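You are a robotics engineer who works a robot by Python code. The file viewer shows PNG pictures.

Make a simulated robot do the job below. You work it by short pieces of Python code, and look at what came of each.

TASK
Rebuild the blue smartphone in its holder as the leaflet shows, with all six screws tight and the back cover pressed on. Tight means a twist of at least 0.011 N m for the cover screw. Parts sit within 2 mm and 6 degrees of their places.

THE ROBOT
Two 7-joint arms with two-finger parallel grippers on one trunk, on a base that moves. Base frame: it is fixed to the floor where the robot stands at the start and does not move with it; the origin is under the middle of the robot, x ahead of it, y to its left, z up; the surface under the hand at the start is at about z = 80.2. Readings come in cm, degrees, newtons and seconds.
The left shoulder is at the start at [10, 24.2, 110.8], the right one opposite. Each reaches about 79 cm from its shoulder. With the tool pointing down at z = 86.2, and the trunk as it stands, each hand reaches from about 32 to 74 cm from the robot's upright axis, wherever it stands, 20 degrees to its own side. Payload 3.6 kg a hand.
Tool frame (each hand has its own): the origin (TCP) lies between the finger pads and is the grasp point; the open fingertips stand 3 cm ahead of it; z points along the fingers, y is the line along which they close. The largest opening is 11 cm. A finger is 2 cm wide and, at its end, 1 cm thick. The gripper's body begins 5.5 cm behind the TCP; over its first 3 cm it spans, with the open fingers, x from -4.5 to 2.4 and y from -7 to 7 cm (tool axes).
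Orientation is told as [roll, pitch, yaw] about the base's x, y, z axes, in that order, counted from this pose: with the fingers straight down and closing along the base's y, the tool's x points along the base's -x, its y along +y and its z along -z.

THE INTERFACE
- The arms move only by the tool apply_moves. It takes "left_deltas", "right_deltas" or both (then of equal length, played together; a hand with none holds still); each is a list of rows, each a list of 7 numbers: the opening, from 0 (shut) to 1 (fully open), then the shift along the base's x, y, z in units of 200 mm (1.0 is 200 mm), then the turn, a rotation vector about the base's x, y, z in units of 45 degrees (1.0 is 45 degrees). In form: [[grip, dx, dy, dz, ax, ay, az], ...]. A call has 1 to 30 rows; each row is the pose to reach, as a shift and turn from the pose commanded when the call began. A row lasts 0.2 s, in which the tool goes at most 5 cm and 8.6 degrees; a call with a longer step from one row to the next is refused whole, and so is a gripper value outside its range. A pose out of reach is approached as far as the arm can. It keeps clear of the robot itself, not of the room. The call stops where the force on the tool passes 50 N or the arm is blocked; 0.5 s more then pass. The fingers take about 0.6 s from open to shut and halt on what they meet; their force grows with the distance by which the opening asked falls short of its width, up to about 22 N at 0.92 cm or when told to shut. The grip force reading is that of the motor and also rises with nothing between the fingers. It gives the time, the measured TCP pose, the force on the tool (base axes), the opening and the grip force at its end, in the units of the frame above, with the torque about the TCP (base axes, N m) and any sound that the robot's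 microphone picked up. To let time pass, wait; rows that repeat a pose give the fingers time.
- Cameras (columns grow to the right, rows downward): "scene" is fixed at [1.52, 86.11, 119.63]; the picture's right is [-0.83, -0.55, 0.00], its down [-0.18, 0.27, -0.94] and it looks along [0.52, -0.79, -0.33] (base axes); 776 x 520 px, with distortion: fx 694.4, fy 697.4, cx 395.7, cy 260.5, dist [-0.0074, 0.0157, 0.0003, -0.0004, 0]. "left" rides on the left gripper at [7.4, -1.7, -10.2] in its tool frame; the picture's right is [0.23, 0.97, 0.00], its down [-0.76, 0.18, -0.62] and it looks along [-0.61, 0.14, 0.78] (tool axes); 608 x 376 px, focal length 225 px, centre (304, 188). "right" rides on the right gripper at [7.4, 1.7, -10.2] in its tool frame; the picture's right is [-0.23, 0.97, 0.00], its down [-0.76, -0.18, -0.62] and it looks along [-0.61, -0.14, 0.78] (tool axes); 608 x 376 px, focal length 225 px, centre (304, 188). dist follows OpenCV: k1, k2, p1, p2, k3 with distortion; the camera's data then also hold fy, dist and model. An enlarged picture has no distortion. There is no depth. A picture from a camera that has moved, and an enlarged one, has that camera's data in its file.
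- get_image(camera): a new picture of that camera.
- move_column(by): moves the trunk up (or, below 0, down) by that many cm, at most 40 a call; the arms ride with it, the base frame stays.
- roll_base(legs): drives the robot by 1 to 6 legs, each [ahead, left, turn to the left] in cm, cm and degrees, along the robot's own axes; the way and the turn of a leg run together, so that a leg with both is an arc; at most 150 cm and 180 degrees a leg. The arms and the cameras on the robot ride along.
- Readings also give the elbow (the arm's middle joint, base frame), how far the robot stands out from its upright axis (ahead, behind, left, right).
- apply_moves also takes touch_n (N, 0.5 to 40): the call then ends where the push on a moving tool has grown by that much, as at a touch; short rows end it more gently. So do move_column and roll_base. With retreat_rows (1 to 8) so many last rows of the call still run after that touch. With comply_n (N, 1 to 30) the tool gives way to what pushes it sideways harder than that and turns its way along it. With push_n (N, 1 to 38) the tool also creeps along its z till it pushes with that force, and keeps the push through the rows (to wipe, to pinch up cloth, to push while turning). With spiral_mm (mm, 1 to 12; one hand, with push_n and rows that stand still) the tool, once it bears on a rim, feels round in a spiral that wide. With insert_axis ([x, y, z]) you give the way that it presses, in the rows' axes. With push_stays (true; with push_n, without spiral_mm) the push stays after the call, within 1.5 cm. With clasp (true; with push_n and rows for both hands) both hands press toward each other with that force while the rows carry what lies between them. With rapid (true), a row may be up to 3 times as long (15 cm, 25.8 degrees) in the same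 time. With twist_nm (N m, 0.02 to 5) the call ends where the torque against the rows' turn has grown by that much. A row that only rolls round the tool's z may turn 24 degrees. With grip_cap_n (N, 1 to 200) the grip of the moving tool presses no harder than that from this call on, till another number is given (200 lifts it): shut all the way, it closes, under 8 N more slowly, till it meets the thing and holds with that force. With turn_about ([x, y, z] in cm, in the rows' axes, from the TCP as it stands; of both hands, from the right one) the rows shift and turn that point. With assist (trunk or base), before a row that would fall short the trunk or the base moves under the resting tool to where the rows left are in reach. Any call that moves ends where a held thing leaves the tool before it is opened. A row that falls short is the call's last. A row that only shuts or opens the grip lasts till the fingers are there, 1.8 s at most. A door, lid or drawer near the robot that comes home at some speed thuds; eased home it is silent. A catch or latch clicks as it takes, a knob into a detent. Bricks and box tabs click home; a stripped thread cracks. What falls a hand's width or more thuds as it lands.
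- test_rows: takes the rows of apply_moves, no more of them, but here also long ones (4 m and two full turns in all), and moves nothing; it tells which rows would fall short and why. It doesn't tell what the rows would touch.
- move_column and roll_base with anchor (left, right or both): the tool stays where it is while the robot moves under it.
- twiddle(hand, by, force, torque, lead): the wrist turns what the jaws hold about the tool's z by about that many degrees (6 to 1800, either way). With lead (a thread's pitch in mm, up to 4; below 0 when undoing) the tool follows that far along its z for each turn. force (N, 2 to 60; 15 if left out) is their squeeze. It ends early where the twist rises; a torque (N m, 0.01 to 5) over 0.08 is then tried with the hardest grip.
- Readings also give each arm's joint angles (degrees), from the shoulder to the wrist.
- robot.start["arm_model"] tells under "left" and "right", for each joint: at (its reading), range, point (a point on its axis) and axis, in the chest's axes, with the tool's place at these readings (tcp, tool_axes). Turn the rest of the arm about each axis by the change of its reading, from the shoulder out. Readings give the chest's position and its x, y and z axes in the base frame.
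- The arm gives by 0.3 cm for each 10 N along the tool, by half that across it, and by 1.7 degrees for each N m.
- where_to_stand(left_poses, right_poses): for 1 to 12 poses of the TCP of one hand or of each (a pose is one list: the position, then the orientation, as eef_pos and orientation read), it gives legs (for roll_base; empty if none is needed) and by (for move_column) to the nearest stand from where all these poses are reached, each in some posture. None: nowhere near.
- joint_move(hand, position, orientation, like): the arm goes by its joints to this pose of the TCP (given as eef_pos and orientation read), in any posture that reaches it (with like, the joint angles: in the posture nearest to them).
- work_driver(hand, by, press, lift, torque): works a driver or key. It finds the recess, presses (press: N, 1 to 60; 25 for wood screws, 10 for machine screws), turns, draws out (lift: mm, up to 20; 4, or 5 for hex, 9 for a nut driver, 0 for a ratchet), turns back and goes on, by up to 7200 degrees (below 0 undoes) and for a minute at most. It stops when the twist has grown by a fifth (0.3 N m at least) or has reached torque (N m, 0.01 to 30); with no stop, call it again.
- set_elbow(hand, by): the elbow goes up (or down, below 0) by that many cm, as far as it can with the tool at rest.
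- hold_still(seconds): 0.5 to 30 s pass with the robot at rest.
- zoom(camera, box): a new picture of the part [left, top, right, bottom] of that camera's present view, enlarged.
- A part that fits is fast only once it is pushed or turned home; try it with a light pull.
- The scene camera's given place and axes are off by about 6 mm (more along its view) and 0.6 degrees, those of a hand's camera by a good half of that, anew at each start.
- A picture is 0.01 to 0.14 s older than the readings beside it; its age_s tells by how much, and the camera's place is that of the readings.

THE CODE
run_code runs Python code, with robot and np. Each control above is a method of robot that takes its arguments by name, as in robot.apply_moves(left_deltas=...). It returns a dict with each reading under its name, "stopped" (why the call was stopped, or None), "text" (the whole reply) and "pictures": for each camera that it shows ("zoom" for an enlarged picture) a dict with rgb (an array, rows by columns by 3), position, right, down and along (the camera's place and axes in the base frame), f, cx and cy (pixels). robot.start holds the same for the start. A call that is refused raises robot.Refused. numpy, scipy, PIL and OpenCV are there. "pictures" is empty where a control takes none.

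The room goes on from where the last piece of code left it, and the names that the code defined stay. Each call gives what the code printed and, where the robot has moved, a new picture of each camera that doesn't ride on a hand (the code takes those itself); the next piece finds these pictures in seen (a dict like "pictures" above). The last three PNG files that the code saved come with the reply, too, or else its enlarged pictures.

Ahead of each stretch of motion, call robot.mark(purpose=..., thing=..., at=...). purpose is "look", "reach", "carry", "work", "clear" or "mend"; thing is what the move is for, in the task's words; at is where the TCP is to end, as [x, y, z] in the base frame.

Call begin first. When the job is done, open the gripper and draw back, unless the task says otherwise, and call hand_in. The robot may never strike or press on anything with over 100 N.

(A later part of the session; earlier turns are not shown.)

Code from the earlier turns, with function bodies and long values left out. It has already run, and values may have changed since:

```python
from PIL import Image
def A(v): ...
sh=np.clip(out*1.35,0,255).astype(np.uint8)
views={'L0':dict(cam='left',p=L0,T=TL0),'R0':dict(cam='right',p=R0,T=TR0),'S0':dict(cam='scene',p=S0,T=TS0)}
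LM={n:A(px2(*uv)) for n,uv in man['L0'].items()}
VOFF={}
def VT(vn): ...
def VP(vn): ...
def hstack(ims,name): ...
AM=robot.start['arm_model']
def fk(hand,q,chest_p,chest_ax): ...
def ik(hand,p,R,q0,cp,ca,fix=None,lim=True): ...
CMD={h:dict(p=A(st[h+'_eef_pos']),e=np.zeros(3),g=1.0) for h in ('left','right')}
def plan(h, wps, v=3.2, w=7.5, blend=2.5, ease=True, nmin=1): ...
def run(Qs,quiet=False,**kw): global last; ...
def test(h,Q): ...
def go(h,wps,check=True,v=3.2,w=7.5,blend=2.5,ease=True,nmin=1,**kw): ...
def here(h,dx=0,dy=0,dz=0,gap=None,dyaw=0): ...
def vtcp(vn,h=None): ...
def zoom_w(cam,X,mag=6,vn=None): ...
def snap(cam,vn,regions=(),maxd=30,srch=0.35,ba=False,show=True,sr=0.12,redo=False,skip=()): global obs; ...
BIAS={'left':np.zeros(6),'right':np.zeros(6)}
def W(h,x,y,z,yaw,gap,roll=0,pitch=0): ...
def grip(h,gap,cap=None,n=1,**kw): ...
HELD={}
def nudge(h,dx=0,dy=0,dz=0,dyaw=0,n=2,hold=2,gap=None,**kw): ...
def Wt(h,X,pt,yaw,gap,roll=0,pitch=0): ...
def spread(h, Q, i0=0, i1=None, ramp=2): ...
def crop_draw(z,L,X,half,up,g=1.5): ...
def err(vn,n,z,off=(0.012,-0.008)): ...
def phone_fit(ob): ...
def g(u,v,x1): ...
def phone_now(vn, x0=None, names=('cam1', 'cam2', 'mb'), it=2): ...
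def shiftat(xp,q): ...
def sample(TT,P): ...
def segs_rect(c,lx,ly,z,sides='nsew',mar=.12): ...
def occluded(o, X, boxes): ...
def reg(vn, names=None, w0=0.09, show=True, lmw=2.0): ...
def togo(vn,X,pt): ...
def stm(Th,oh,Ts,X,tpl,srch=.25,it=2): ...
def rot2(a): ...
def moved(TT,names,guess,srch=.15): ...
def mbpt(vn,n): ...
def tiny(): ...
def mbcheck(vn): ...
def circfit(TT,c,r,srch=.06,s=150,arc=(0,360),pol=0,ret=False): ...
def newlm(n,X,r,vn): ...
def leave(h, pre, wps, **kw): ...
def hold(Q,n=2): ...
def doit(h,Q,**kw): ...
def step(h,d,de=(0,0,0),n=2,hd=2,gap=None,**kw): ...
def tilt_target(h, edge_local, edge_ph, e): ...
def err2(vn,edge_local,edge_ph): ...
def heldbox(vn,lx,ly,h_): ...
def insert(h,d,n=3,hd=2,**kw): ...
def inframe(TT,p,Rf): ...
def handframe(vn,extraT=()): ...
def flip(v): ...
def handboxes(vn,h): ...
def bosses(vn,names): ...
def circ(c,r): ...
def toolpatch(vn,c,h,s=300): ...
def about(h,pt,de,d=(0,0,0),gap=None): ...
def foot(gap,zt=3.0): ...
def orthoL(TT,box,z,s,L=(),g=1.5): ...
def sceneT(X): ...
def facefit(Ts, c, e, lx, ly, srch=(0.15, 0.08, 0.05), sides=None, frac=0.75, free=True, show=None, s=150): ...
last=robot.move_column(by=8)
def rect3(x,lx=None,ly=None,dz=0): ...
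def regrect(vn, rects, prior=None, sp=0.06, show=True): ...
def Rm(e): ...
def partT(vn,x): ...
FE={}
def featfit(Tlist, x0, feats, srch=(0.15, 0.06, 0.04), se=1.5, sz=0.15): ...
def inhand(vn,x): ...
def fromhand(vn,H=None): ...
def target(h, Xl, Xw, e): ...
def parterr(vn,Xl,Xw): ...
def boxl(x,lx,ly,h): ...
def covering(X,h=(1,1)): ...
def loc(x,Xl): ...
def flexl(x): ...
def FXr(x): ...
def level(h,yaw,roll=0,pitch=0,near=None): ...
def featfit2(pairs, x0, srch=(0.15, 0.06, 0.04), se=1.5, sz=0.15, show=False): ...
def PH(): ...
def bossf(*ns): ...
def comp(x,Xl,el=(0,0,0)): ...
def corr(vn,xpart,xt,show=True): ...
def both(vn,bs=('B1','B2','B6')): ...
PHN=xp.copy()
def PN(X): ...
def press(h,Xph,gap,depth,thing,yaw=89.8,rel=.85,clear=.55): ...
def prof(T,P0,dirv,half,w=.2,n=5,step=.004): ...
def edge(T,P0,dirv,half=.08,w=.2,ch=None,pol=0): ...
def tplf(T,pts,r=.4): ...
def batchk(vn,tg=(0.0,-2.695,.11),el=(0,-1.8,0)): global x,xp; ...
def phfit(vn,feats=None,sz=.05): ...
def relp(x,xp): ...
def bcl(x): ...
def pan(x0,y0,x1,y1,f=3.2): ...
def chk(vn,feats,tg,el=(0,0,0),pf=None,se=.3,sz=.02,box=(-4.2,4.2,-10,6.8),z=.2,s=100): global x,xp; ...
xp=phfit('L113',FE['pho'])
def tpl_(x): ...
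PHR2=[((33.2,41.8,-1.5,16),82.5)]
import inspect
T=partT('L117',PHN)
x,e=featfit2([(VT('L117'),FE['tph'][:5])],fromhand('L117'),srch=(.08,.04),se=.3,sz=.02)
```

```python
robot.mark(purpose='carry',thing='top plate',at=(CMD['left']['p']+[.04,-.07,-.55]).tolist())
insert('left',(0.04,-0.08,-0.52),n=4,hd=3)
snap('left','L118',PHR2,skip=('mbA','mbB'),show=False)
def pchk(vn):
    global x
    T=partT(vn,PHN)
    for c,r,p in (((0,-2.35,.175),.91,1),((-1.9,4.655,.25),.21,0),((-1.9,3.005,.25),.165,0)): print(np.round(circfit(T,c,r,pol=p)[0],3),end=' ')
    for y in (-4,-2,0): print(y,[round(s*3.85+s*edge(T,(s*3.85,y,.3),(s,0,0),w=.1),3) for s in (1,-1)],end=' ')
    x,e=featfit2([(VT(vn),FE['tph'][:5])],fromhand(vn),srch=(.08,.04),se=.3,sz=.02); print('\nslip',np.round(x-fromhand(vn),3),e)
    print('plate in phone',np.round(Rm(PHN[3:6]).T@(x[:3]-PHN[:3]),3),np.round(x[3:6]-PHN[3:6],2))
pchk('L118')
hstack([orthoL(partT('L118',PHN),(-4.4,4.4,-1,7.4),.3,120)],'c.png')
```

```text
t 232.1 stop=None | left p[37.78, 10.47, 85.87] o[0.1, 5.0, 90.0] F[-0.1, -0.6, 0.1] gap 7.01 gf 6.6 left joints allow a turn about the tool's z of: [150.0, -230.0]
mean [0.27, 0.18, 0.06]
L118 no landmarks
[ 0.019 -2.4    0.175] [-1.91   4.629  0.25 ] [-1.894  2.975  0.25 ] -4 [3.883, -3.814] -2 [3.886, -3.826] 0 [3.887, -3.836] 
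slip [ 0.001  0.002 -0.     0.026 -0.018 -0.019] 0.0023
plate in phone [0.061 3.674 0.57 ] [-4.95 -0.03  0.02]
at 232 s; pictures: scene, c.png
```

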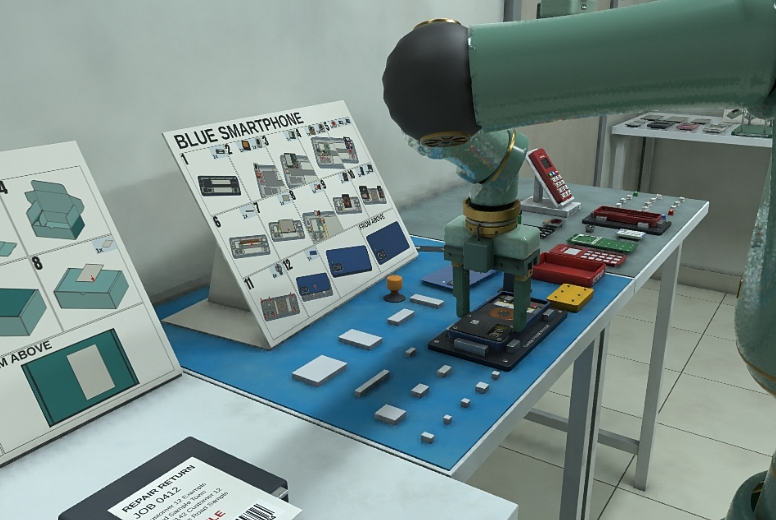

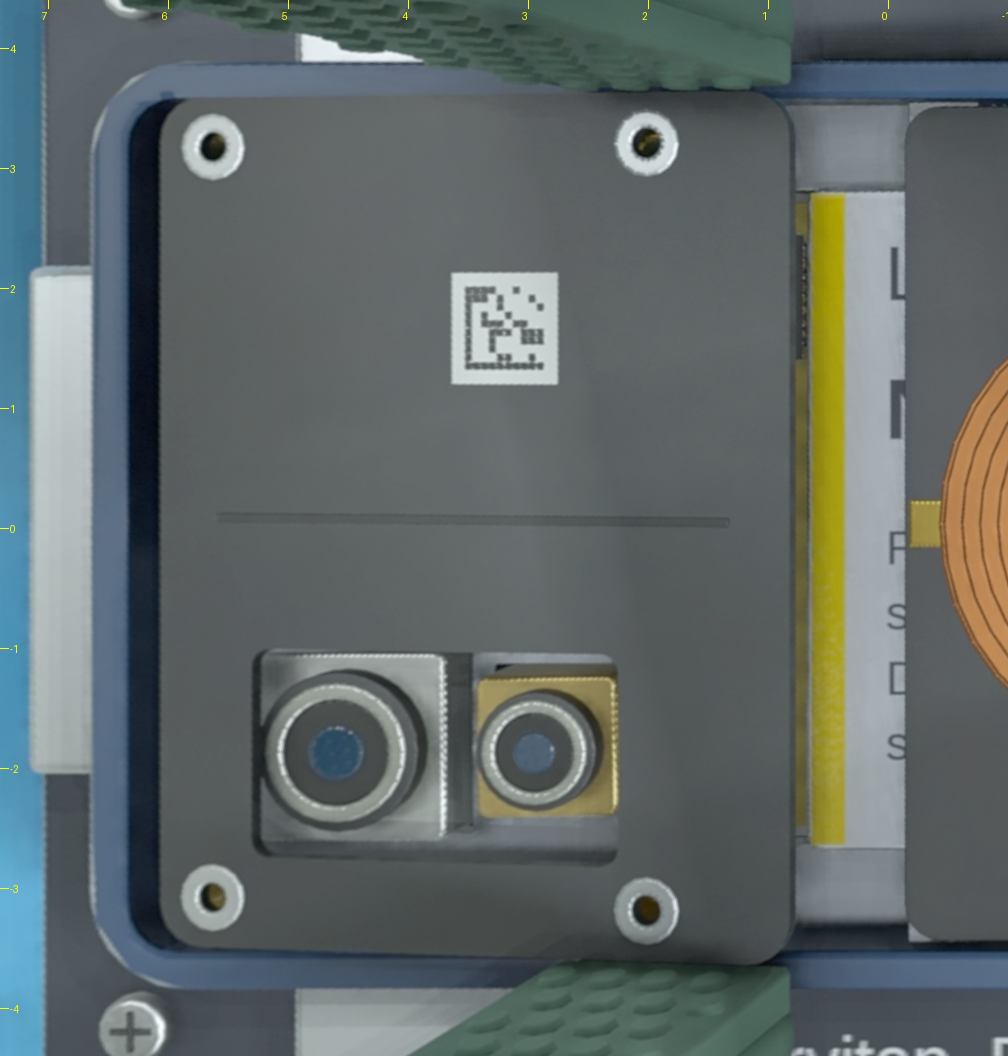

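```python
for v in ('L115','L116','L117','L118'):
    st=views[v]['st']; print(v,np.round(st['left_eef_pos'],3),np.round(views[v]['cmd']['left'][0],3),st['left_orientation'] if 'left_orientation' in st else '', np.round(vtcp(v)[0],3),np.round(VOFF[v],3))
print(last['text'])
```

```text
L115 [51.01  9.31 83.89] [51.079  9.344 83.875] [0.1, 0.0, 89.9] [50.964  9.285 83.952] [-0.065  0.021 -0.007 -0.     0.     0.   ]
L116 [51.13  9.47 83.74] [51.079  9.344 83.795] [0.2, 0.0, 90.0] [51.037  9.323 83.744] [0. 0. 0. 0. 0. 0.]
L117 [37.64 10.76 86.28] [37.626 10.66  86.348] [0.1, 5.0, 90.0] [37.483 10.791 86.371] [-0.03   0.044  0.045  0.001  0.     0.   ]
L118 [37.78 10.47 85.87] [37.666 10.58  85.828] [0.1, 5.0, 90.0] [37.586 10.471 86.017] [-0.018  0.059  0.053  0.001  0.    -0.   ]
time_s: 232.1
left_eef_pos: [37.78, 10.47, 85.87]
left_orientation: [0.1, 5.0, 90.0]
left_force: [-0.1, -0.6, 0.1]
left_mean force: [0.27, 0.18, 0.06]
left_ft_torque: [0.02, 0.0, 0.04]
left_finger_gap: 7.01
left_grip_force: 6.6
left_joint angles: [92.2, 31.5, -109.6, 107.6, -122.9, 77.1, -32.9]
left_elbow: [29.93, 37.87, 115.11]
right_eef_pos: [41.92, -21.02, 112.87]
right_orientation: [0.1, 0.0, -0.1]
right_force: [-0.3, -0.5, -0.3]
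right_mean force: [0.02, -0.07, 0.02]
right_ft_torque: [-0.03, 0.01, 0.02]
right_finger_gap: 11.0
right_grip_force: 0.1
right_joint angles: [127.3, 43.2, -105.1, 102.6, -104.3, 110.8, -159.2]
right_elbow: [23.85, -43.65, 130.34]
left joints allow a turn about the tool's z of: [150.0, -230.0]
trunk travel left (down, up): [-30.5, 45.8]
robot x, y, heading: [-5.04, 0.1, -0.0]
stands out: [52.6, 30.2, 44.9, 50.6]
chest position: [-0.02, -0.08, 119.5]
chest axes: [[0.9899, -0.0017, -0.142], [0.0018, 1.0, 0.0001], [0.142, -0.0003, 0.9899]]
at 232 s; pictures: none, as the robot has not moved
```

```python
insert('left',(0.0,0.10,-0.16),n=3,hd=4)
snap('left','L119',PHR2,skip=('mbA','mbB'),show=False); pchk('L119'); print(CMD['left']['p'])
hstack([orthoL(partT('L119',PHN),(-4.4,4.4,-1,7.4),.3,120)],'c.png')
```

```text
t 233.8 stop=None | left p[37.75, 10.75, 85.81] o[0.1, 4.9, 90.1] F[-0.9, -0.4, 1.8] gap 7.01 gf 7.2 left joints allow a turn about the tool's z of: [150.0, -230.0]
mean [-1.69, 0.25, 1.76]
L119 no landmarks
[-2.000e-03 -2.355e+00  1.750e-01] [-1.92   4.651  0.25 ] [-1.902  2.999  0.25 ] -4 [3.849, -3.826] -2 [3.852, -3.833] 0 [3.854, -3.843] 
slip [ 0.     0.002 -0.001  0.025 -0.004 -0.015] 0.0021
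plate in phone [0.046 3.954 0.377] [-5.05 -0.05  0.11]
[37.66643724 10.68014293 85.66829682]
at 234 s; pictures: scene, c.png
```

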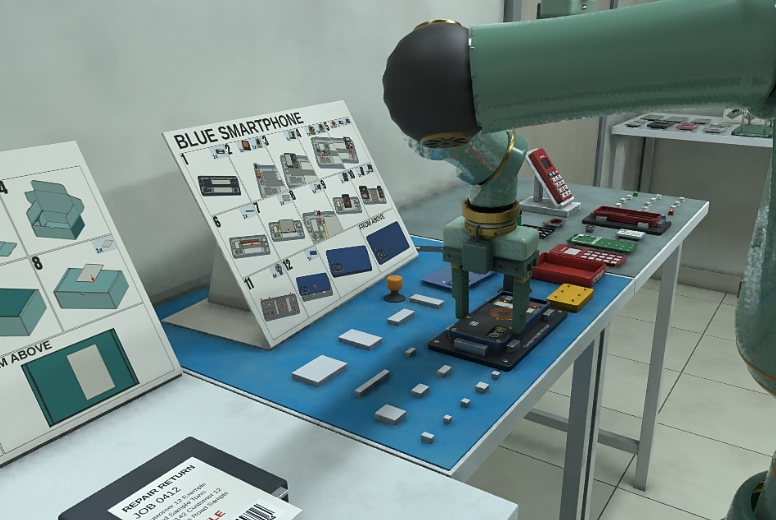

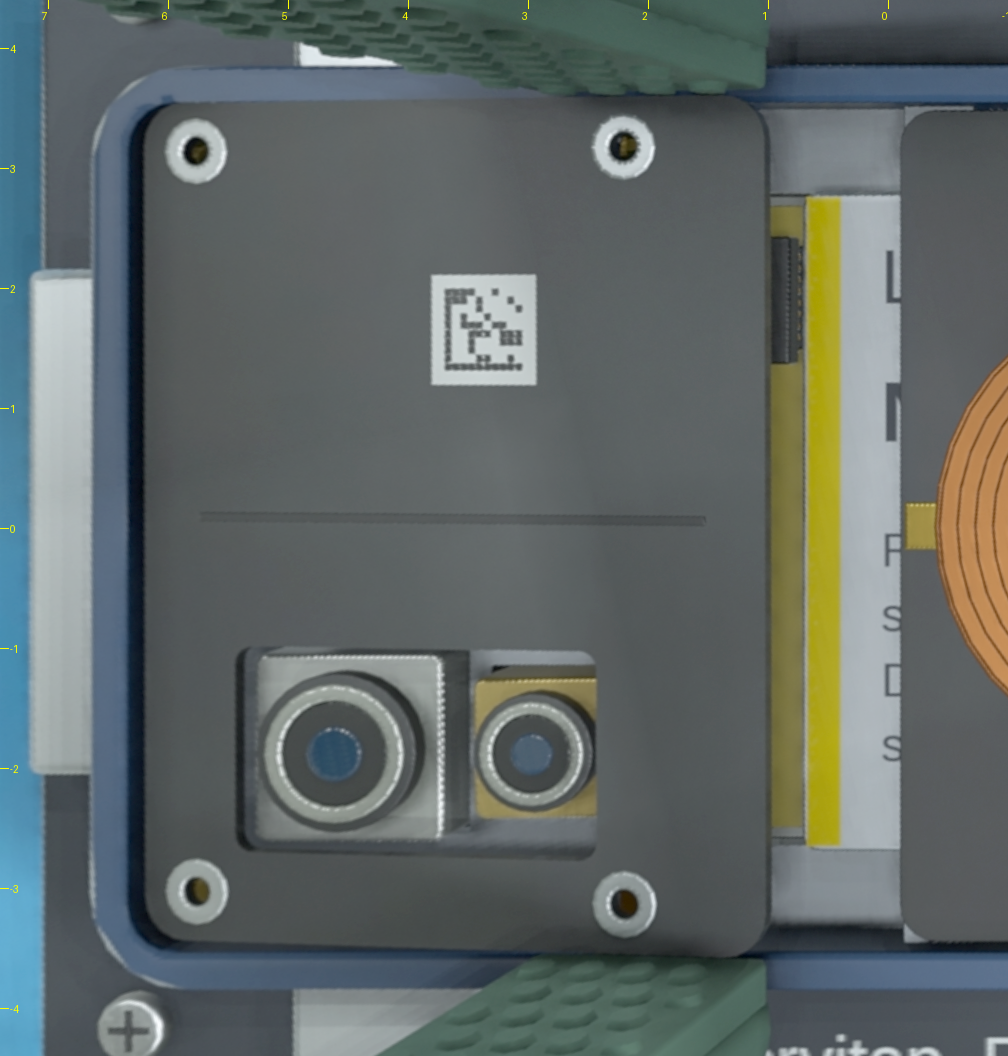

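```python
Q=[here('left',-.03,.01,.01),here('left',-.05,.02,.02),here('left',-.05,.02,.02),here('left',-.05,.02,.02,gap=7.0),here('left',-.05,.02,.02,gap=7.3),here('left',-.05,.02,.05,gap=7.6),here('left',-.05,.02,.1,gap=7.6)]
run({'left':A(Q)}); print(last.get('heard'))
snap('left','L120',PHR2,skip=('mbA','mbB'),show=False)
def pchk2(vn,x0):
    global x
    T=partT(vn,PHN)
    for c,r,p in (((0,-2.35,.175),.91,1),((-1.9,4.655,.25),.21,0),((-1.9,3.005,.25),.165,0)): print(np.round(circfit(T,c,r,pol=p)[0],3),end=' ')
    x,e=featfit2([(VT(vn),FE['tph'][:5])],x0,srch=(.15,.04),se=3,sz=.3); print(e)
    print('plate in phone',np.round(Rm(PHN[3:6]).T@(x[:3]-PHN[:3]),3),np.round(x[3:6]-PHN[3:6],2))
pchk2('L120',comp(PHN,(0,3.975,.1)))
hstack([orthoL(partT('L120',PHN),(-4.4,4.4,-1,7.4),.1,120)],'c.png')
```

```text
t 236.1 stop=None | left p[37.72, 10.75, 85.78] o[0.3, 4.9, 90.1] F[-2.2, 1.1, -0.4] gap 7.71 gf 2.4 left joints allow a turn about the tool's z of: [150.0, -230.0]
None
L120 no landmarks
[-0.008 -2.365  0.175] [-1.92   4.631  0.25 ] [-1.905  2.993  0.25 ] 0.0022
plate in phone [0.013 3.919 0.121] [-0.12 -0.   -0.08]
at 236 s; pictures: scene, c.png
```

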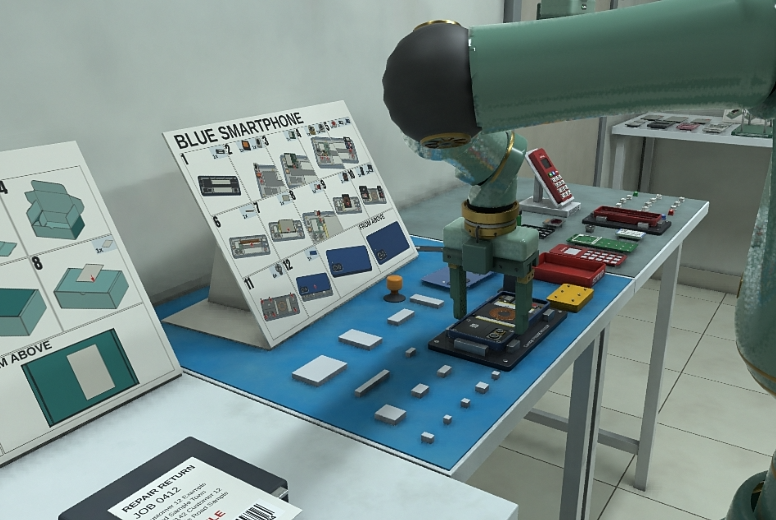

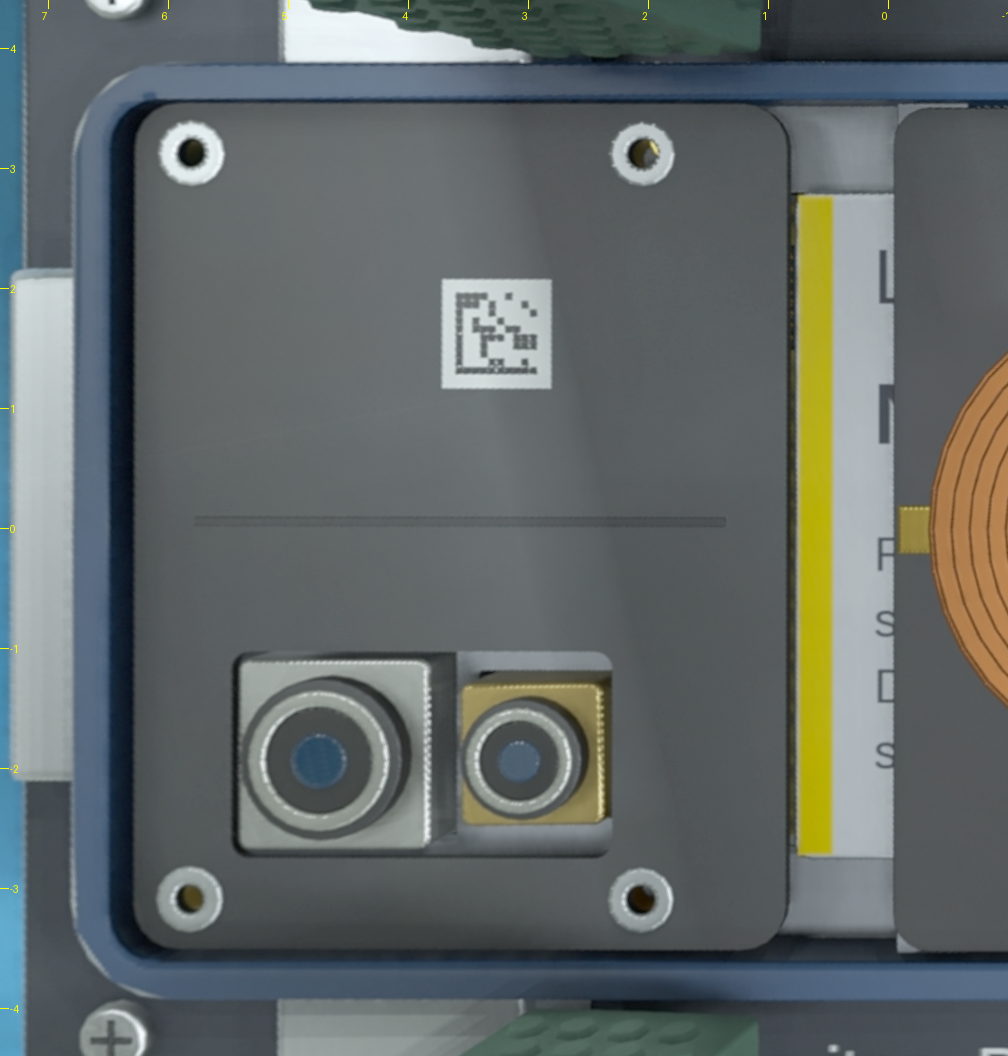

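```python
h='left'
robot.mark(purpose='work',thing='top plate',at=PN((0.15,3.975,3.1)).tolist())
run({h:A([here(h,gap=8.3),here(h,0,0,.1,gap=8.3)])},grip_cap_n=200)
assert last['left_finger_gap']>8.0
top=W(h,*PN((0.15,3.9,.12+3.0+.55)),89.8,0)
u=here(h,0,0,1.0); m=top.copy(); m[2]=u[2]; mid=(u+m)/2; mid[2]+=.1; mid[6]=2
Q=[here(h,0,0,.5),u,mid,m]+[top+[0,dy,-z,0,0,0,0] for z,dy in ((.0,0),(.3,0),(.55,0),(.7,0.02),(.85,.04),(.92,.06),(.92,.06),(.92,.06))]
doit(h,A(Q)); print(last.get(h+'_mean force'),last[h+'_ft_torque'],'HEARD',last.get('heard'))
snap('left','L121',PHR2,skip=('mbA','mbB'),show=False)
hstack([orthoL(partT('L121',PHN),(-4.4,4.4,-1,7.4),.1,120)],'c.png')
```

```text
t 236.9 stop=None | left p[37.8, 10.71, 85.84] o[0.3, 4.9, 90.2] F[-0.3, 0.0, -0.3] gap 8.27 gf 0.1 left joints allow a turn about the tool's z of: [150.0, -230.0]
t 239.4 stop=None | left p[37.79, 12.45, 85.46] o[0.1, 0.2, 90.0] F[-0.2, -0.8, 8.4] gap 0.01 gf 17.6 left joints allow a turn about the tool's z of: [150.0, -230.0] heard: snap
[-0.64, -0.35, 8.84] [0.02, 0.06, 0.05] HEARD snap
at 239 s; pictures: scene, c.png
```

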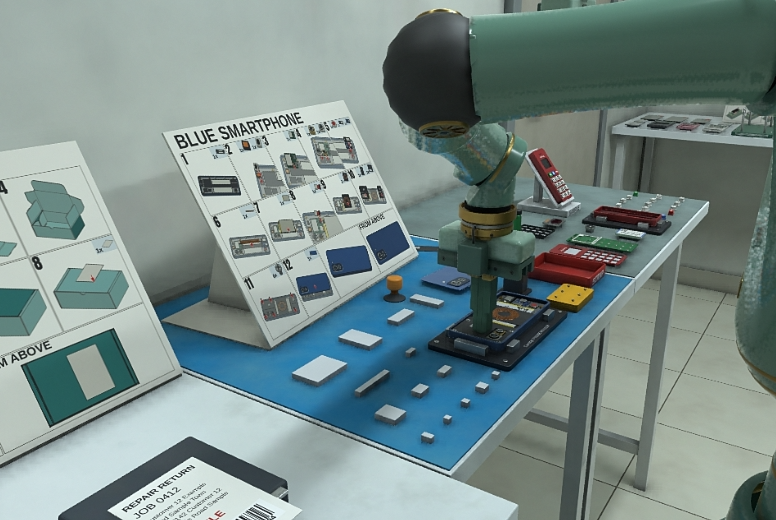

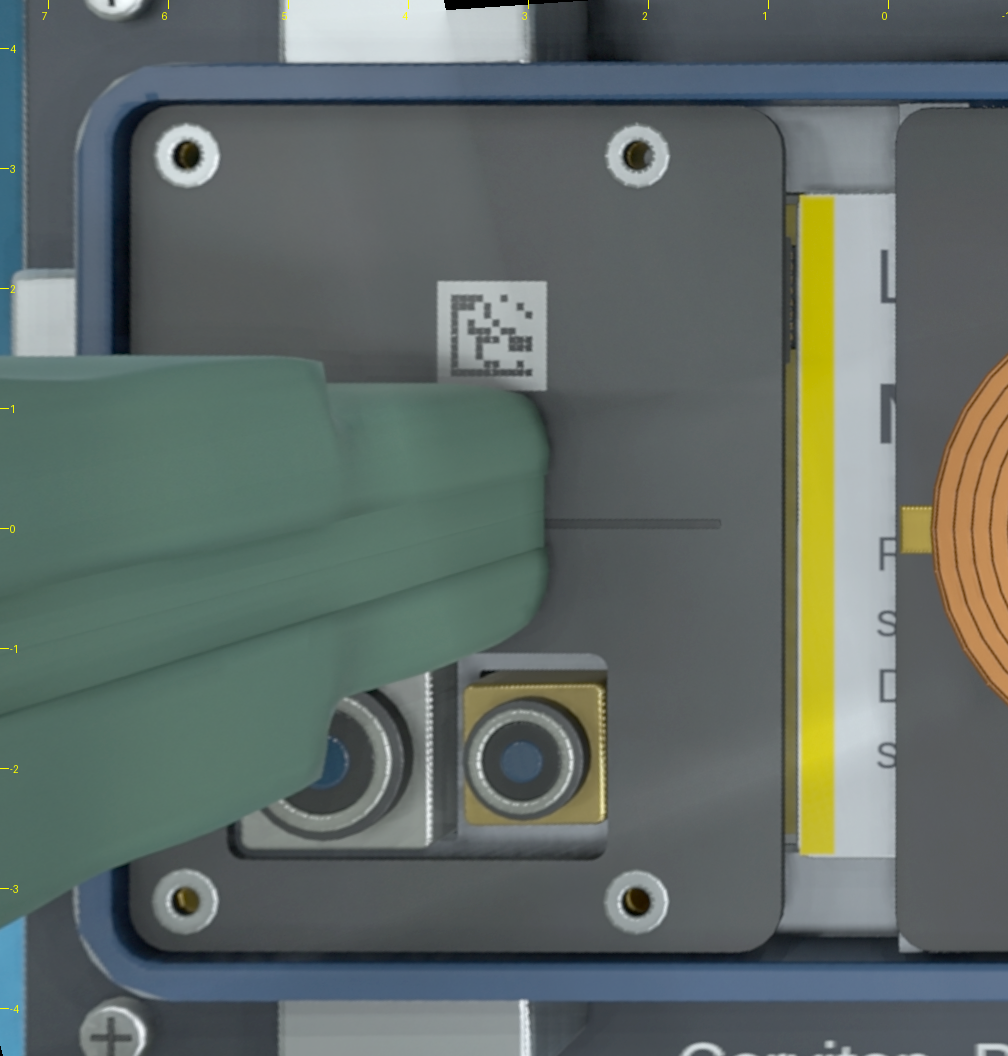

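```python
Qc=(LM['Q1']+LM['Q2'])/2; print(LM['Q1'],LM['Q2'],covering(Qc,(3,3)))
print(sh.shape)
print(list(views.keys()))
print(robot.where_to_stand(right_poses=[[64.5,-18.2,83.3,0,0,-63],[37.5,0.6,85.7,0,0,-90]])['text'])
Image.fromarray(sh.astype(np.uint8)).resize((1800,int(1800*sh.shape[0]/sh.shape[1]))).save('a.png')
```

```text
[ 67.27130389 -16.82789715  80.2953527 ] [ 61.73227815 -19.61760069  80.29539414] [('L0', [27.0, 21.0, 124.0]), ('R0', [40.0, -6.0, 116.0]), ('R1', [35.0, -6.0, 116.0])]
(1700, 2400, 3)
['L0', 'R0', 'S0', 'L1', 'R1', 'L2', 'L3', 'L4', 'L5', 'L6', 'L7', 'L8', 'L9', 'L10', 'L11', 'L12', 'L13', 'L14', 'L15', 'L16', 'L17', 'L18', 'L19', 'S1', 'R2', 'L20', 'L21', 'L22', 'L23', 'L24', 'R3', 'S2', 'L25', 'L26', 'L27', 'L28', 'L29', 'L30', 'L31', 'L32', 'L33', 'L34', 'L35', 'L36', 'L37', 'L38', 'L39', 'L40', 'L41', 'L42', 'L43', 'L44', 'L45', 'L46', 'L47', 'L48', 'L49', 'L50', 'L51', 'L52', 'L53', 'L54', 'L55', 'L56', 'L57', 'L58', 'L59', 'L60', 'L61', 'L62', 'L63', 'L64', 'L65', 'L66', 'L67', 'L68', 'L69', 'L70', 'L71', 'L72', 'L73', 'L74', 'L75', 'L76', 'L77', 'L78', 'L79', 'L80', 'L81', 'L82', 'L83', 'L84', 'L85', 'L86', 'L87', 'L88', 'L89', 'L90', 'L91', 'L92', 'L93', 'L94', 'L95', 'L96', 'L97', 'L98', 'L99', 'L100', 'L101', 'L102', 'L103', 'L104', 'L105', 'L106', 'L107', 'L108', 'L109', 'L110', 'L111', 'L112', 'L113', 'L114', 'L115', 'L116', 'L117', 'L118', 'L119', 'L120', 'L121']
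legs: [[7.5, 0.0, 0.0]]
by: -20.0
at 239 s; pictures: scene, a.png
```

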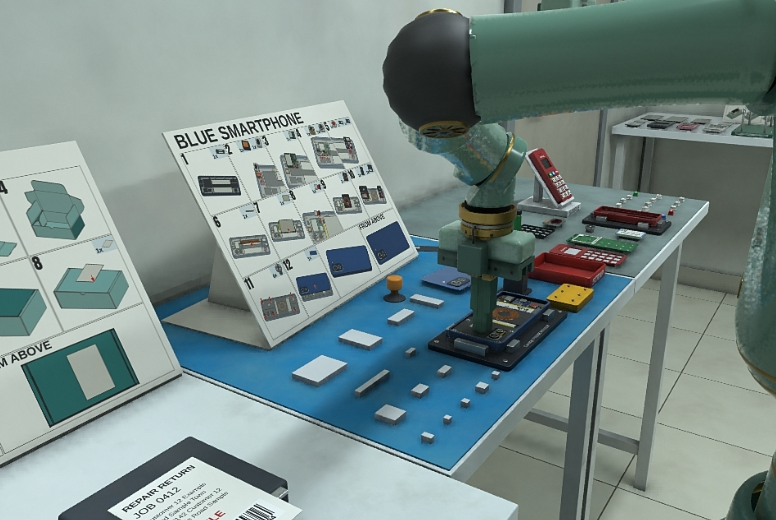

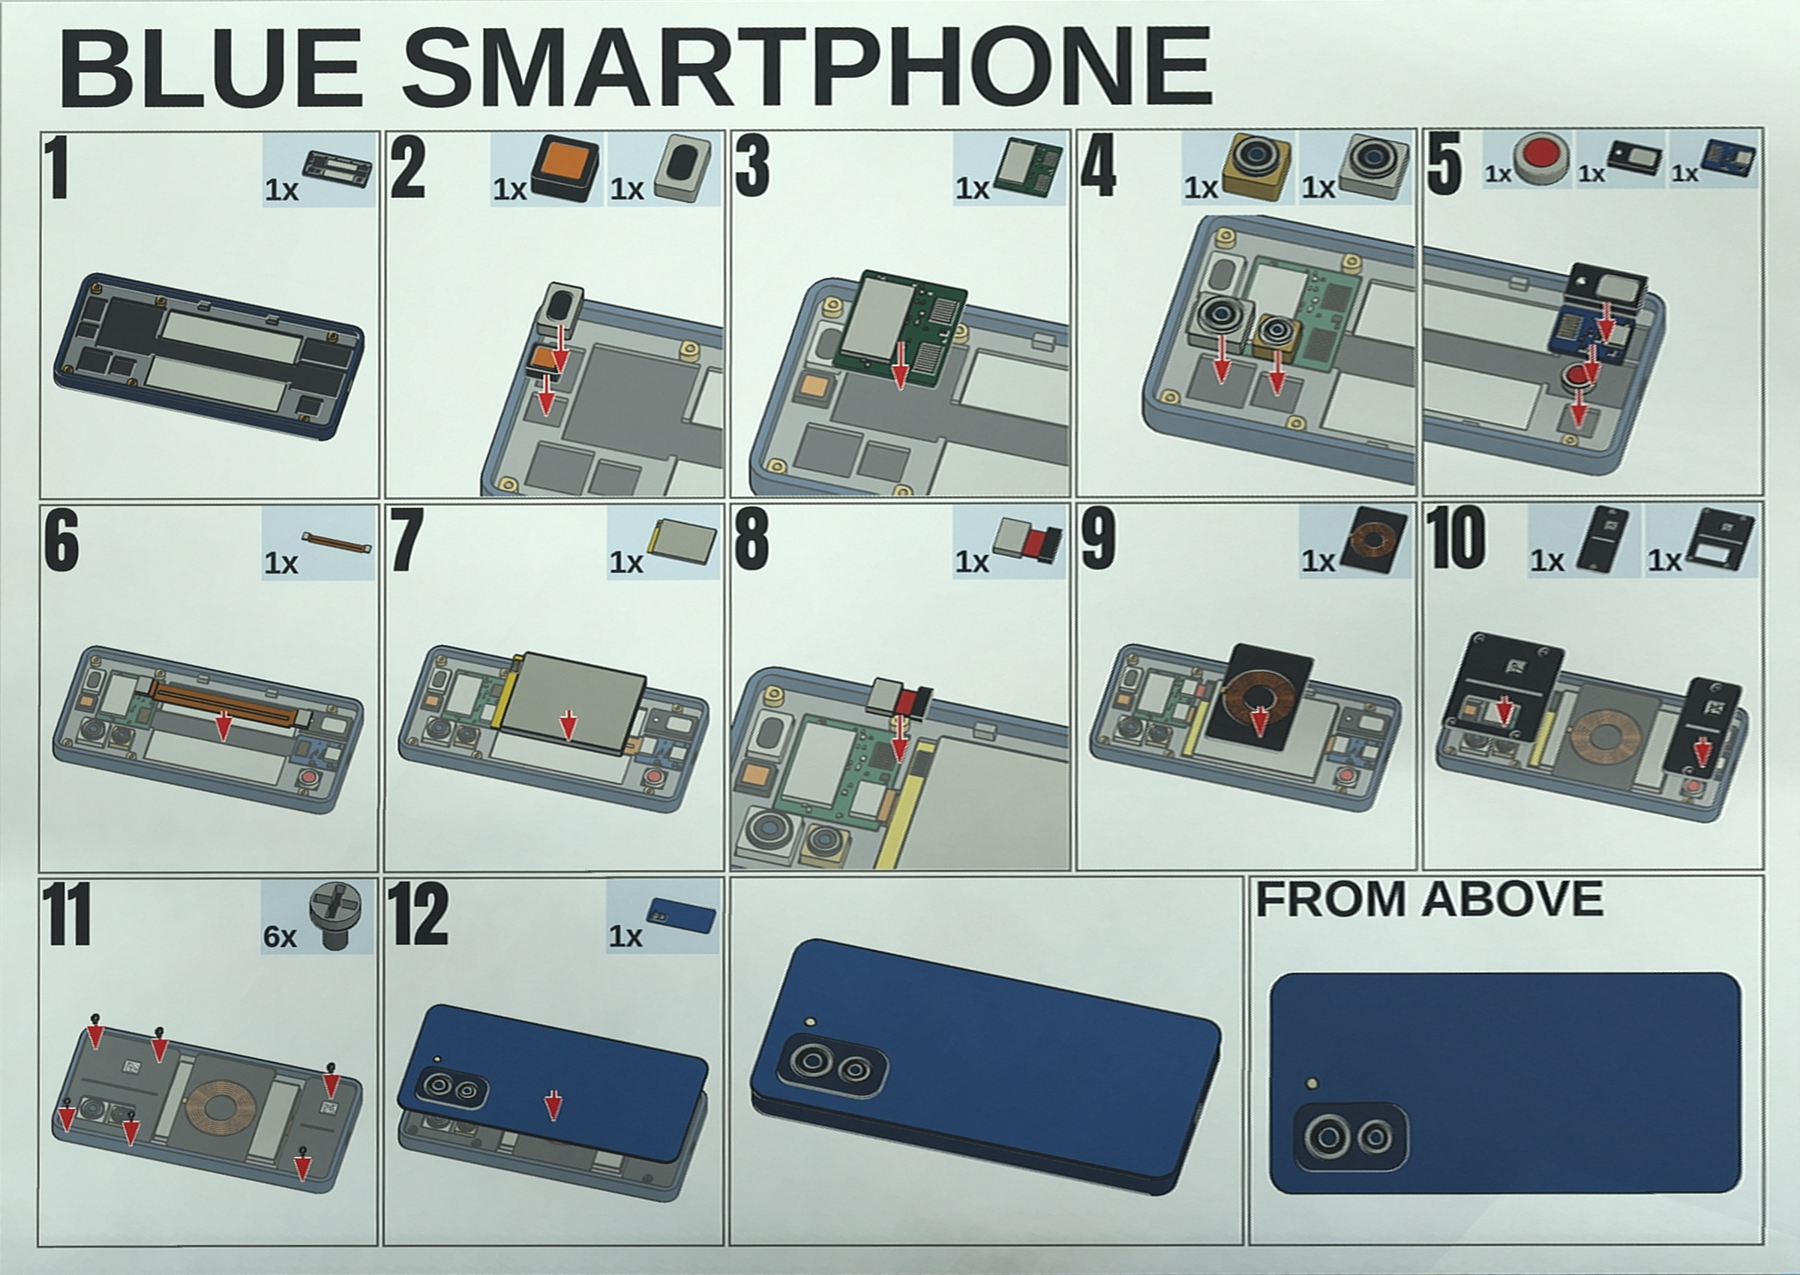

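```python
snap('right','R4',[((56,76,-30,-8),80.3)],show=True)
ims=[orthoL(VT(v),(52,78,-32,-6),80.3,35) for v in ('R0','R4')]
hstack(ims,'a.png')
z=robot.get_image(camera='right')['pictures']['right']; Image.fromarray(z['rgb']).resize((1216,752),Image.BICUBIC).save('b.png')
print(covering((42,-7.4,90),(.5,.5)))
```

```text
R4 no landmarks
[('L0', [27.0, 21.0, 124.0]), ('R0', [40.0, -6.0, 116.0]), ('L1', [22.0, 21.0, 124.0]), ('R1', [35.0, -6.0, 116.0])]
at 239 s; pictures: a.png, b.png
```

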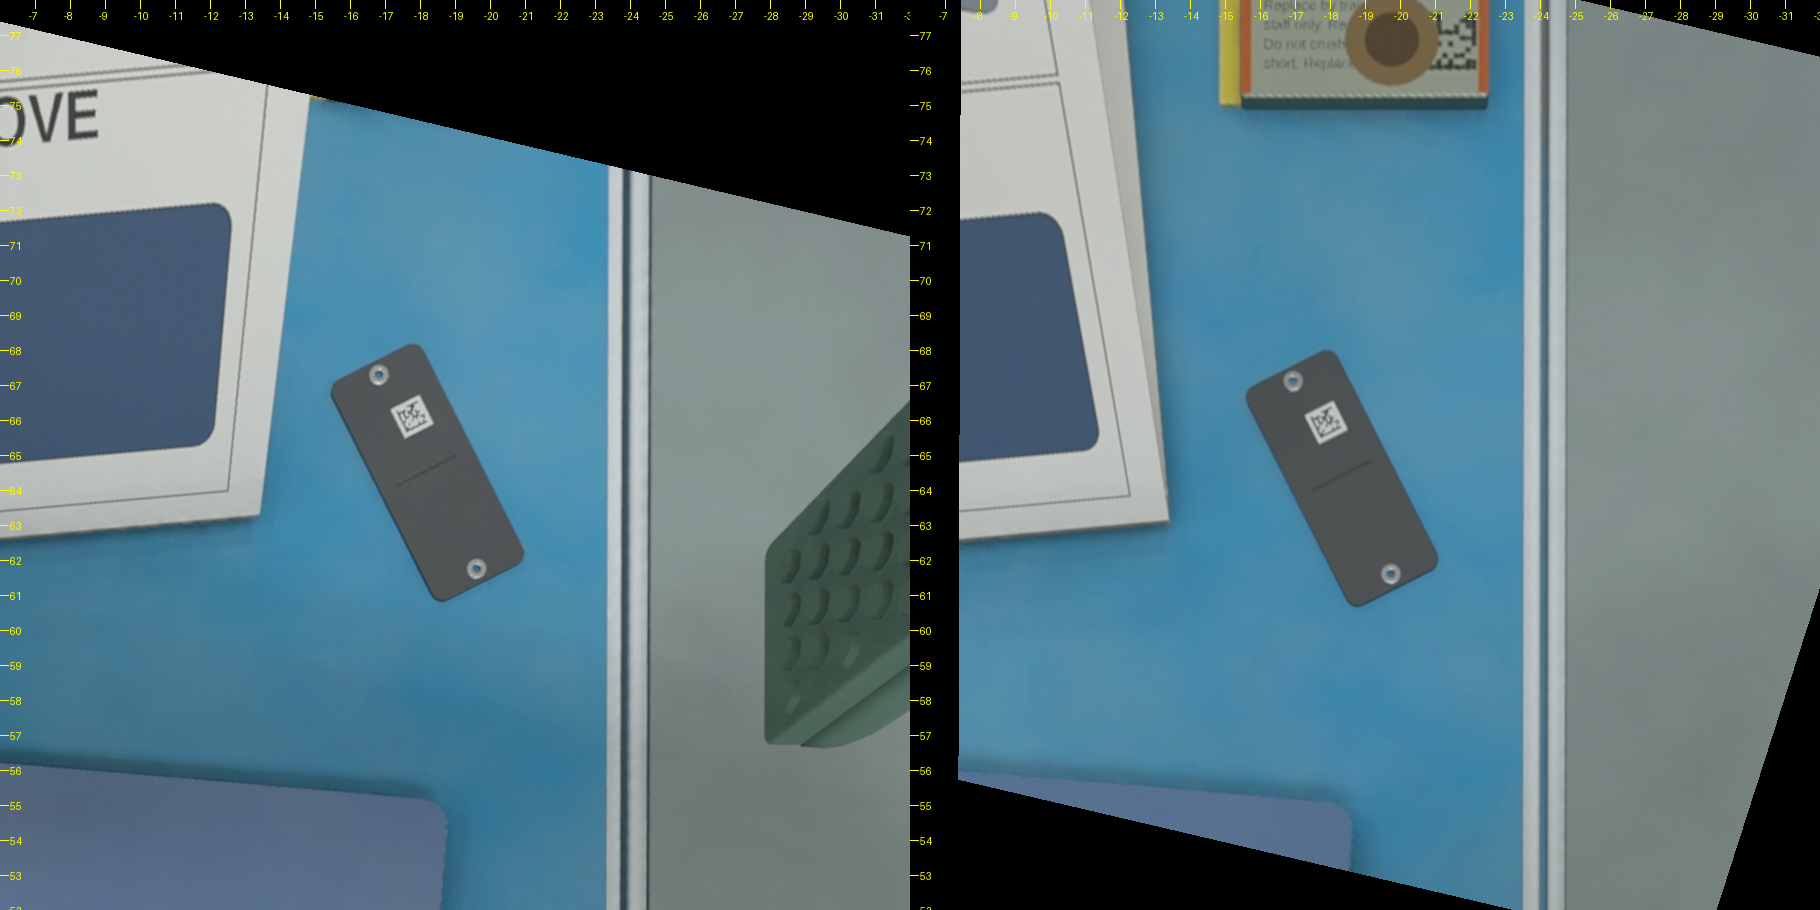

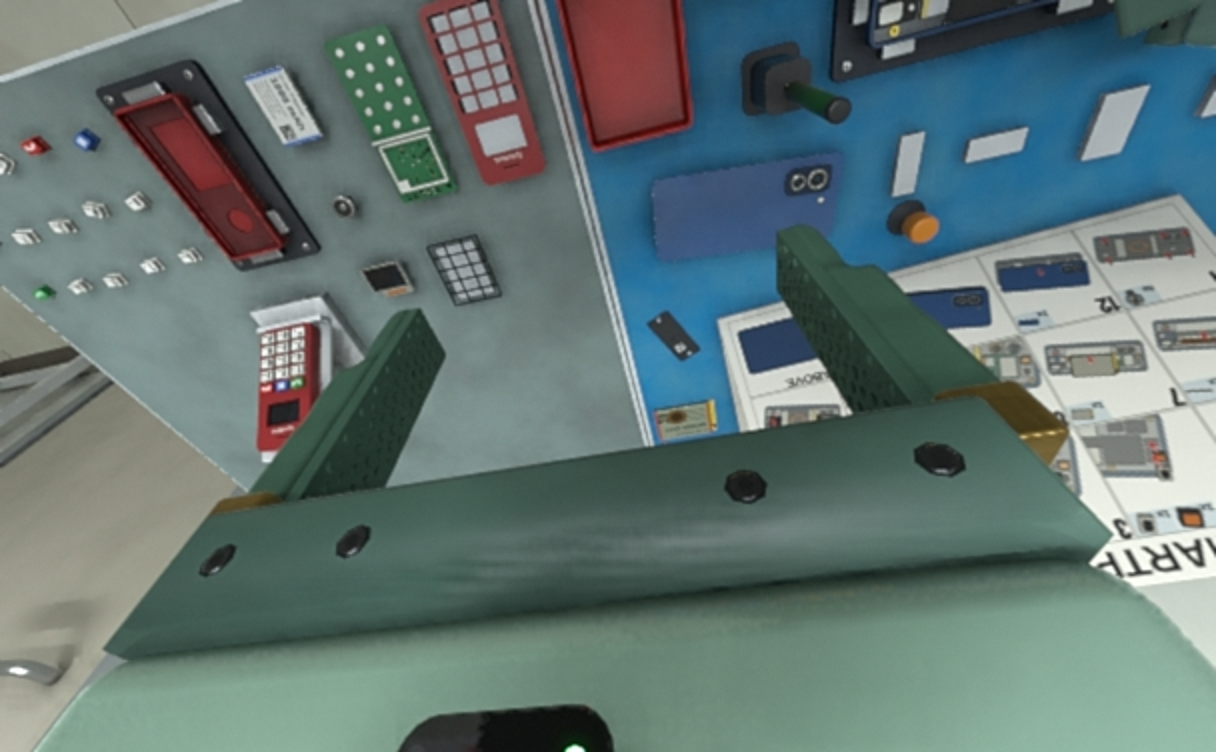

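```python
z1=zoom_w('right',(42,-7.4,88),vn='R4')
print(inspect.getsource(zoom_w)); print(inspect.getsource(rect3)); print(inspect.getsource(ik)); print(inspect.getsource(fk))
ims=[z1['rgb']]
for v in ('L0','L1'):
    p=VP(v)['position']; d=A([42,-7.4,0])-[p[0],p[1],0]; d/=np.linalg.norm(d); u=np.cross(d,[0,0,1])
    G=A([42,-7.4,0])+np.linspace(-4,4,320)[None,:,None]*u+np.linspace(95,79,640)[:,None,None]*A([0,0,1])
    V,ok=sample(VT(v),G); ims.append((255*(V/255)**(1/1.5)).astype(np.uint8))
for v in ('S0','S1','S2'):
    try: print(v,len(views[v]['T']))
    except Exception as e: print(e)
hstack(ims,'a.png')
```

```text
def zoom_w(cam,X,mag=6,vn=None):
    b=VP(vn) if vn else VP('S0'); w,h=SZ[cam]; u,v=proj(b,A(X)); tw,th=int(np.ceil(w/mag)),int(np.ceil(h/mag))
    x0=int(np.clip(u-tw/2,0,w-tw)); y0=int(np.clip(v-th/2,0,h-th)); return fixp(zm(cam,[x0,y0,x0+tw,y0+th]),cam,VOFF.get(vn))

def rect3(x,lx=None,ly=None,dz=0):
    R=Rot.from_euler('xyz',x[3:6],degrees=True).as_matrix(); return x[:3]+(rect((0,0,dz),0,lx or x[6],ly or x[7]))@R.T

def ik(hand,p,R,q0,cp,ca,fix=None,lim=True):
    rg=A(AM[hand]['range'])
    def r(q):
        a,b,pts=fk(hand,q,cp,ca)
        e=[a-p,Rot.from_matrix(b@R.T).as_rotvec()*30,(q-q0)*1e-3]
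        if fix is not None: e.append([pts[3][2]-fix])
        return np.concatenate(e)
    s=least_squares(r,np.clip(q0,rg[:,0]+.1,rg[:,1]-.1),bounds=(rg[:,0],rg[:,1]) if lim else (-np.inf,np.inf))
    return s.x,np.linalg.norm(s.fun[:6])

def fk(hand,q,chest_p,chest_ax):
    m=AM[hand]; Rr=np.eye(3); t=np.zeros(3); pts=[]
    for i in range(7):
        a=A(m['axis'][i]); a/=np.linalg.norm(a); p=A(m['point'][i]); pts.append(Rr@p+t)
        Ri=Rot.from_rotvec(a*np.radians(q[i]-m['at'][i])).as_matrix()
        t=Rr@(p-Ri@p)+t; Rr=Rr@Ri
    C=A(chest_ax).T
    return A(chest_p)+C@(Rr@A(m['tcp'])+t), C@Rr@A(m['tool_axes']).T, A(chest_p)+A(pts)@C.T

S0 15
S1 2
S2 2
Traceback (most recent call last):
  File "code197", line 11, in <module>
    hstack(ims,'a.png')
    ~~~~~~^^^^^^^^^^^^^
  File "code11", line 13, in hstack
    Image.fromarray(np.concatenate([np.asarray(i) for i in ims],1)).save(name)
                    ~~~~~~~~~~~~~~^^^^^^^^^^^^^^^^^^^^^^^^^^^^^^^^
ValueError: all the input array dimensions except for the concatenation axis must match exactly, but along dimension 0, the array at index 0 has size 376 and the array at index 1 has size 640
at 239 s; pictures: 2145_zoom.png
```

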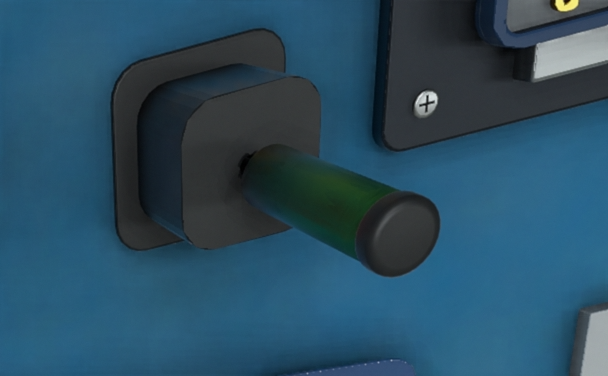

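```python
ims=[]
for v in ('L0','L1','S0'):
    p=VP(v)['position']; d=A([42,-7.4,0])-[p[0],p[1],0]; d/=np.linalg.norm(d); u=np.cross(d,[0,0,1])
    G=A([42,-7.4,0])+np.linspace(-4,4,400)[None,:,None]*u+np.linspace(95,79,800)[:,None,None]*A([0,0,1])
    V,ok=sample(VT(v),G); ims.append((255*(V/255)**(1/1.5)).astype(np.uint8))
print(covering((33.4,-8.4,81.7),(2,3)))
ims.append(np.asarray(orthoL(VT('R1'),(29.4,37.4,-11.9,-4.9),81.7,100)))
hstack(ims,'a.png')
```

```text
[('L1', [22.0, 21.0, 124.0])]
at 239 s; pictures: a.png
```

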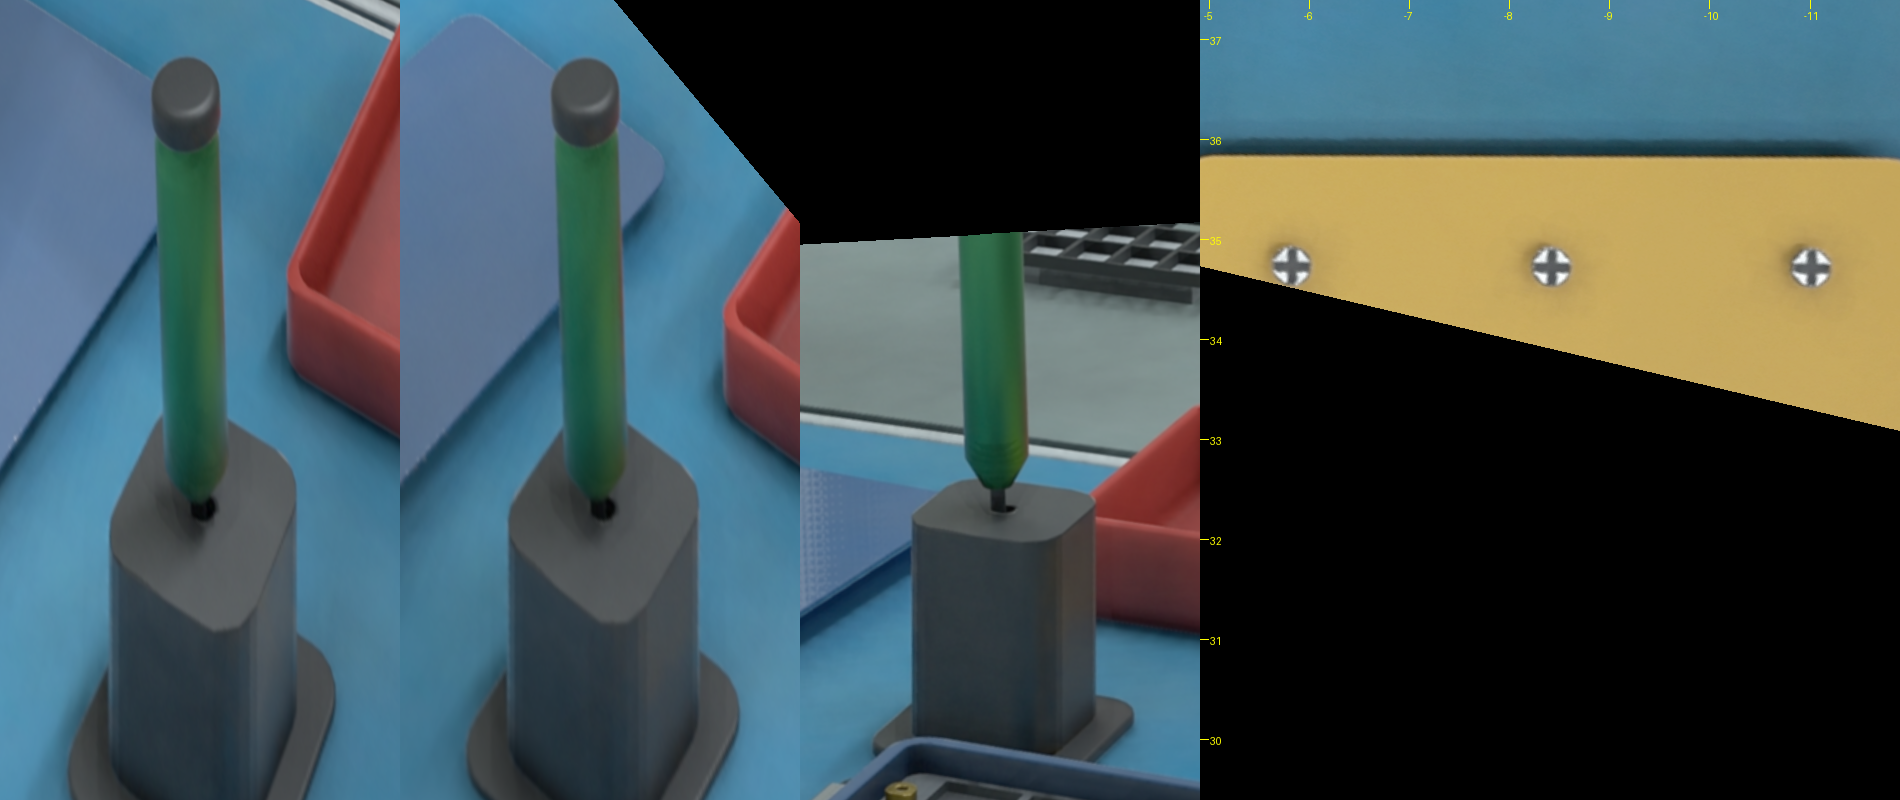

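```python
for v in ('L0','L1','L60','L100','L110','L121'):
    st=views[v]['st']; print(v,st['chest position'],st['chest axes'][0],st['robot x, y, heading'],st['trunk travel left (down, up)'])
for P in ([[65,-19.2,83.3,0,0,-63]],[[65,-19.2,88,0,0,-63],[65,-19.2,83.3,0,0,-63]],[[64.5,-18.2,83.3,0,0,27]],[[37.5,0,85.7,0,0,-90]],[[37.5,0,85.7,0,0,0]]):
    print(P,robot.where_to_stand(right_poses=P)['text'].replace('\n',' '))
for yaw in (-63,27):
    Q=plan('right',[[62,-20,92,0,0,yaw,8],[65,-19.2,83.3,0,0,yaw,8]]); print(yaw,test('right',Q))
print(AM['right']['range'])
```

```text
Traceback (most recent call last):
  File "code199", line 2, in <module>
    st=views[v]['st']; print(v,st['chest position'],st['chest axes'][0],st['robot x, y, heading'],st['trunk travel left (down, up)'])
       ~~~~~~~~^^^^^^
KeyError: 'st'
at 239 s; pictures: none, as the robot has not moved
```

```python
st=robot.start; print(st['chest position'],st['chest axes'][0])
for v in ('L60','L100','L110','L121'):
    st=views[v]['st']; print(v,st['chest position'],st['chest axes'][0],st['robot x, y, heading'],st['trunk travel left (down, up)'])
for P in ([[65,-19.2,83.3,0,0,-63]],[[65,-19.2,88,0,0,-63],[65,-19.2,83.3,0,0,-63]],[[64.5,-18.2,83.3,0,0,27]],[[37.5,0,85.7,0,0,-90]],[[37.5,0,85.7,0,0,0]]):
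    print(P,robot.where_to_stand(right_poses=P)['text'].replace('\n',' '))
for yaw in (-63,27):
    Q=plan('right',[[62,-20,92,0,0,yaw,8],[65,-19.2,83.3,0,0,yaw,8]]); print(yaw,test('right',Q))
print(AM['right']['range'])
```

```text
[8.12, 0.02, 111.19] [0.9747, 0.0, -0.2234]
L60 [3.05, 0.08, 111.22] [0.9747, -0.0017, -0.2237] [-5.04, 0.1, -0.0] [-22.5, 53.8]
L100 [0.06, -0.03, 119.49] [0.9899, -0.0017, -0.142] [-5.04, 0.1, -0.0] [-30.5, 45.8]
L110 [0.0, -0.0, 119.35] [0.9899, -0.0017, -0.142] [-5.04, 0.1, -0.0] [-30.5, 45.8]
L121 [0.08, -0.05, 119.29] [0.99, -0.0017, -0.1414] [-5.04, 0.1, -0.0] [-30.5, 45.8]
[[65, -19.2, 83.3, 0, 0, -63]] legs: [[7.5, 0.0, 0.0]] by: -20.0
[[65, -19.2, 88, 0, 0, -63], [65, -19.2, 83.3, 0, 0, -63]] legs: [[7.5, 0.0, 0.0]] by: -20.0
[[64.5, -18.2, 83.3, 0, 0, 27]] legs: [[7.5, 0.0, 0.0]] by: -20.0
[[37.5, 0, 85.7, 0, 0, -90]] legs: [] by: 0.0
[[37.5, 0, 85.7, 0, 0, 0]] legs: [] by: 0.0
-63 right hand would fall short: row 11, 12, 13, 14, 15 (row 11: the arm is stretched; short by 1.1 cm and 1.0 degrees; the last pose is in reach with the trunk moved by -20.0 cm; with assist the robot looks for a place from which the rows are in reach)
27 right hand would fall short: row 6, 7, 8, 9, 10, 11, 12, 13, 14, 15 (row 6: joint 7 at its end (1 is at the shoulder); short by 3.1 cm and 4.0 degrees; the last pose is in reach with the trunk moved by -20.0 cm; with assist the robot looks for a place from which the rows are in reach)
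[[-66.0, 170.0], [-23.0, 147.0], [-147.0, 147.0], [2.0, 144.0], [-164.0, 164.0], [-164.0, 164.0], [-172.0, 172.0]]
at 239 s; pictures: scene
```

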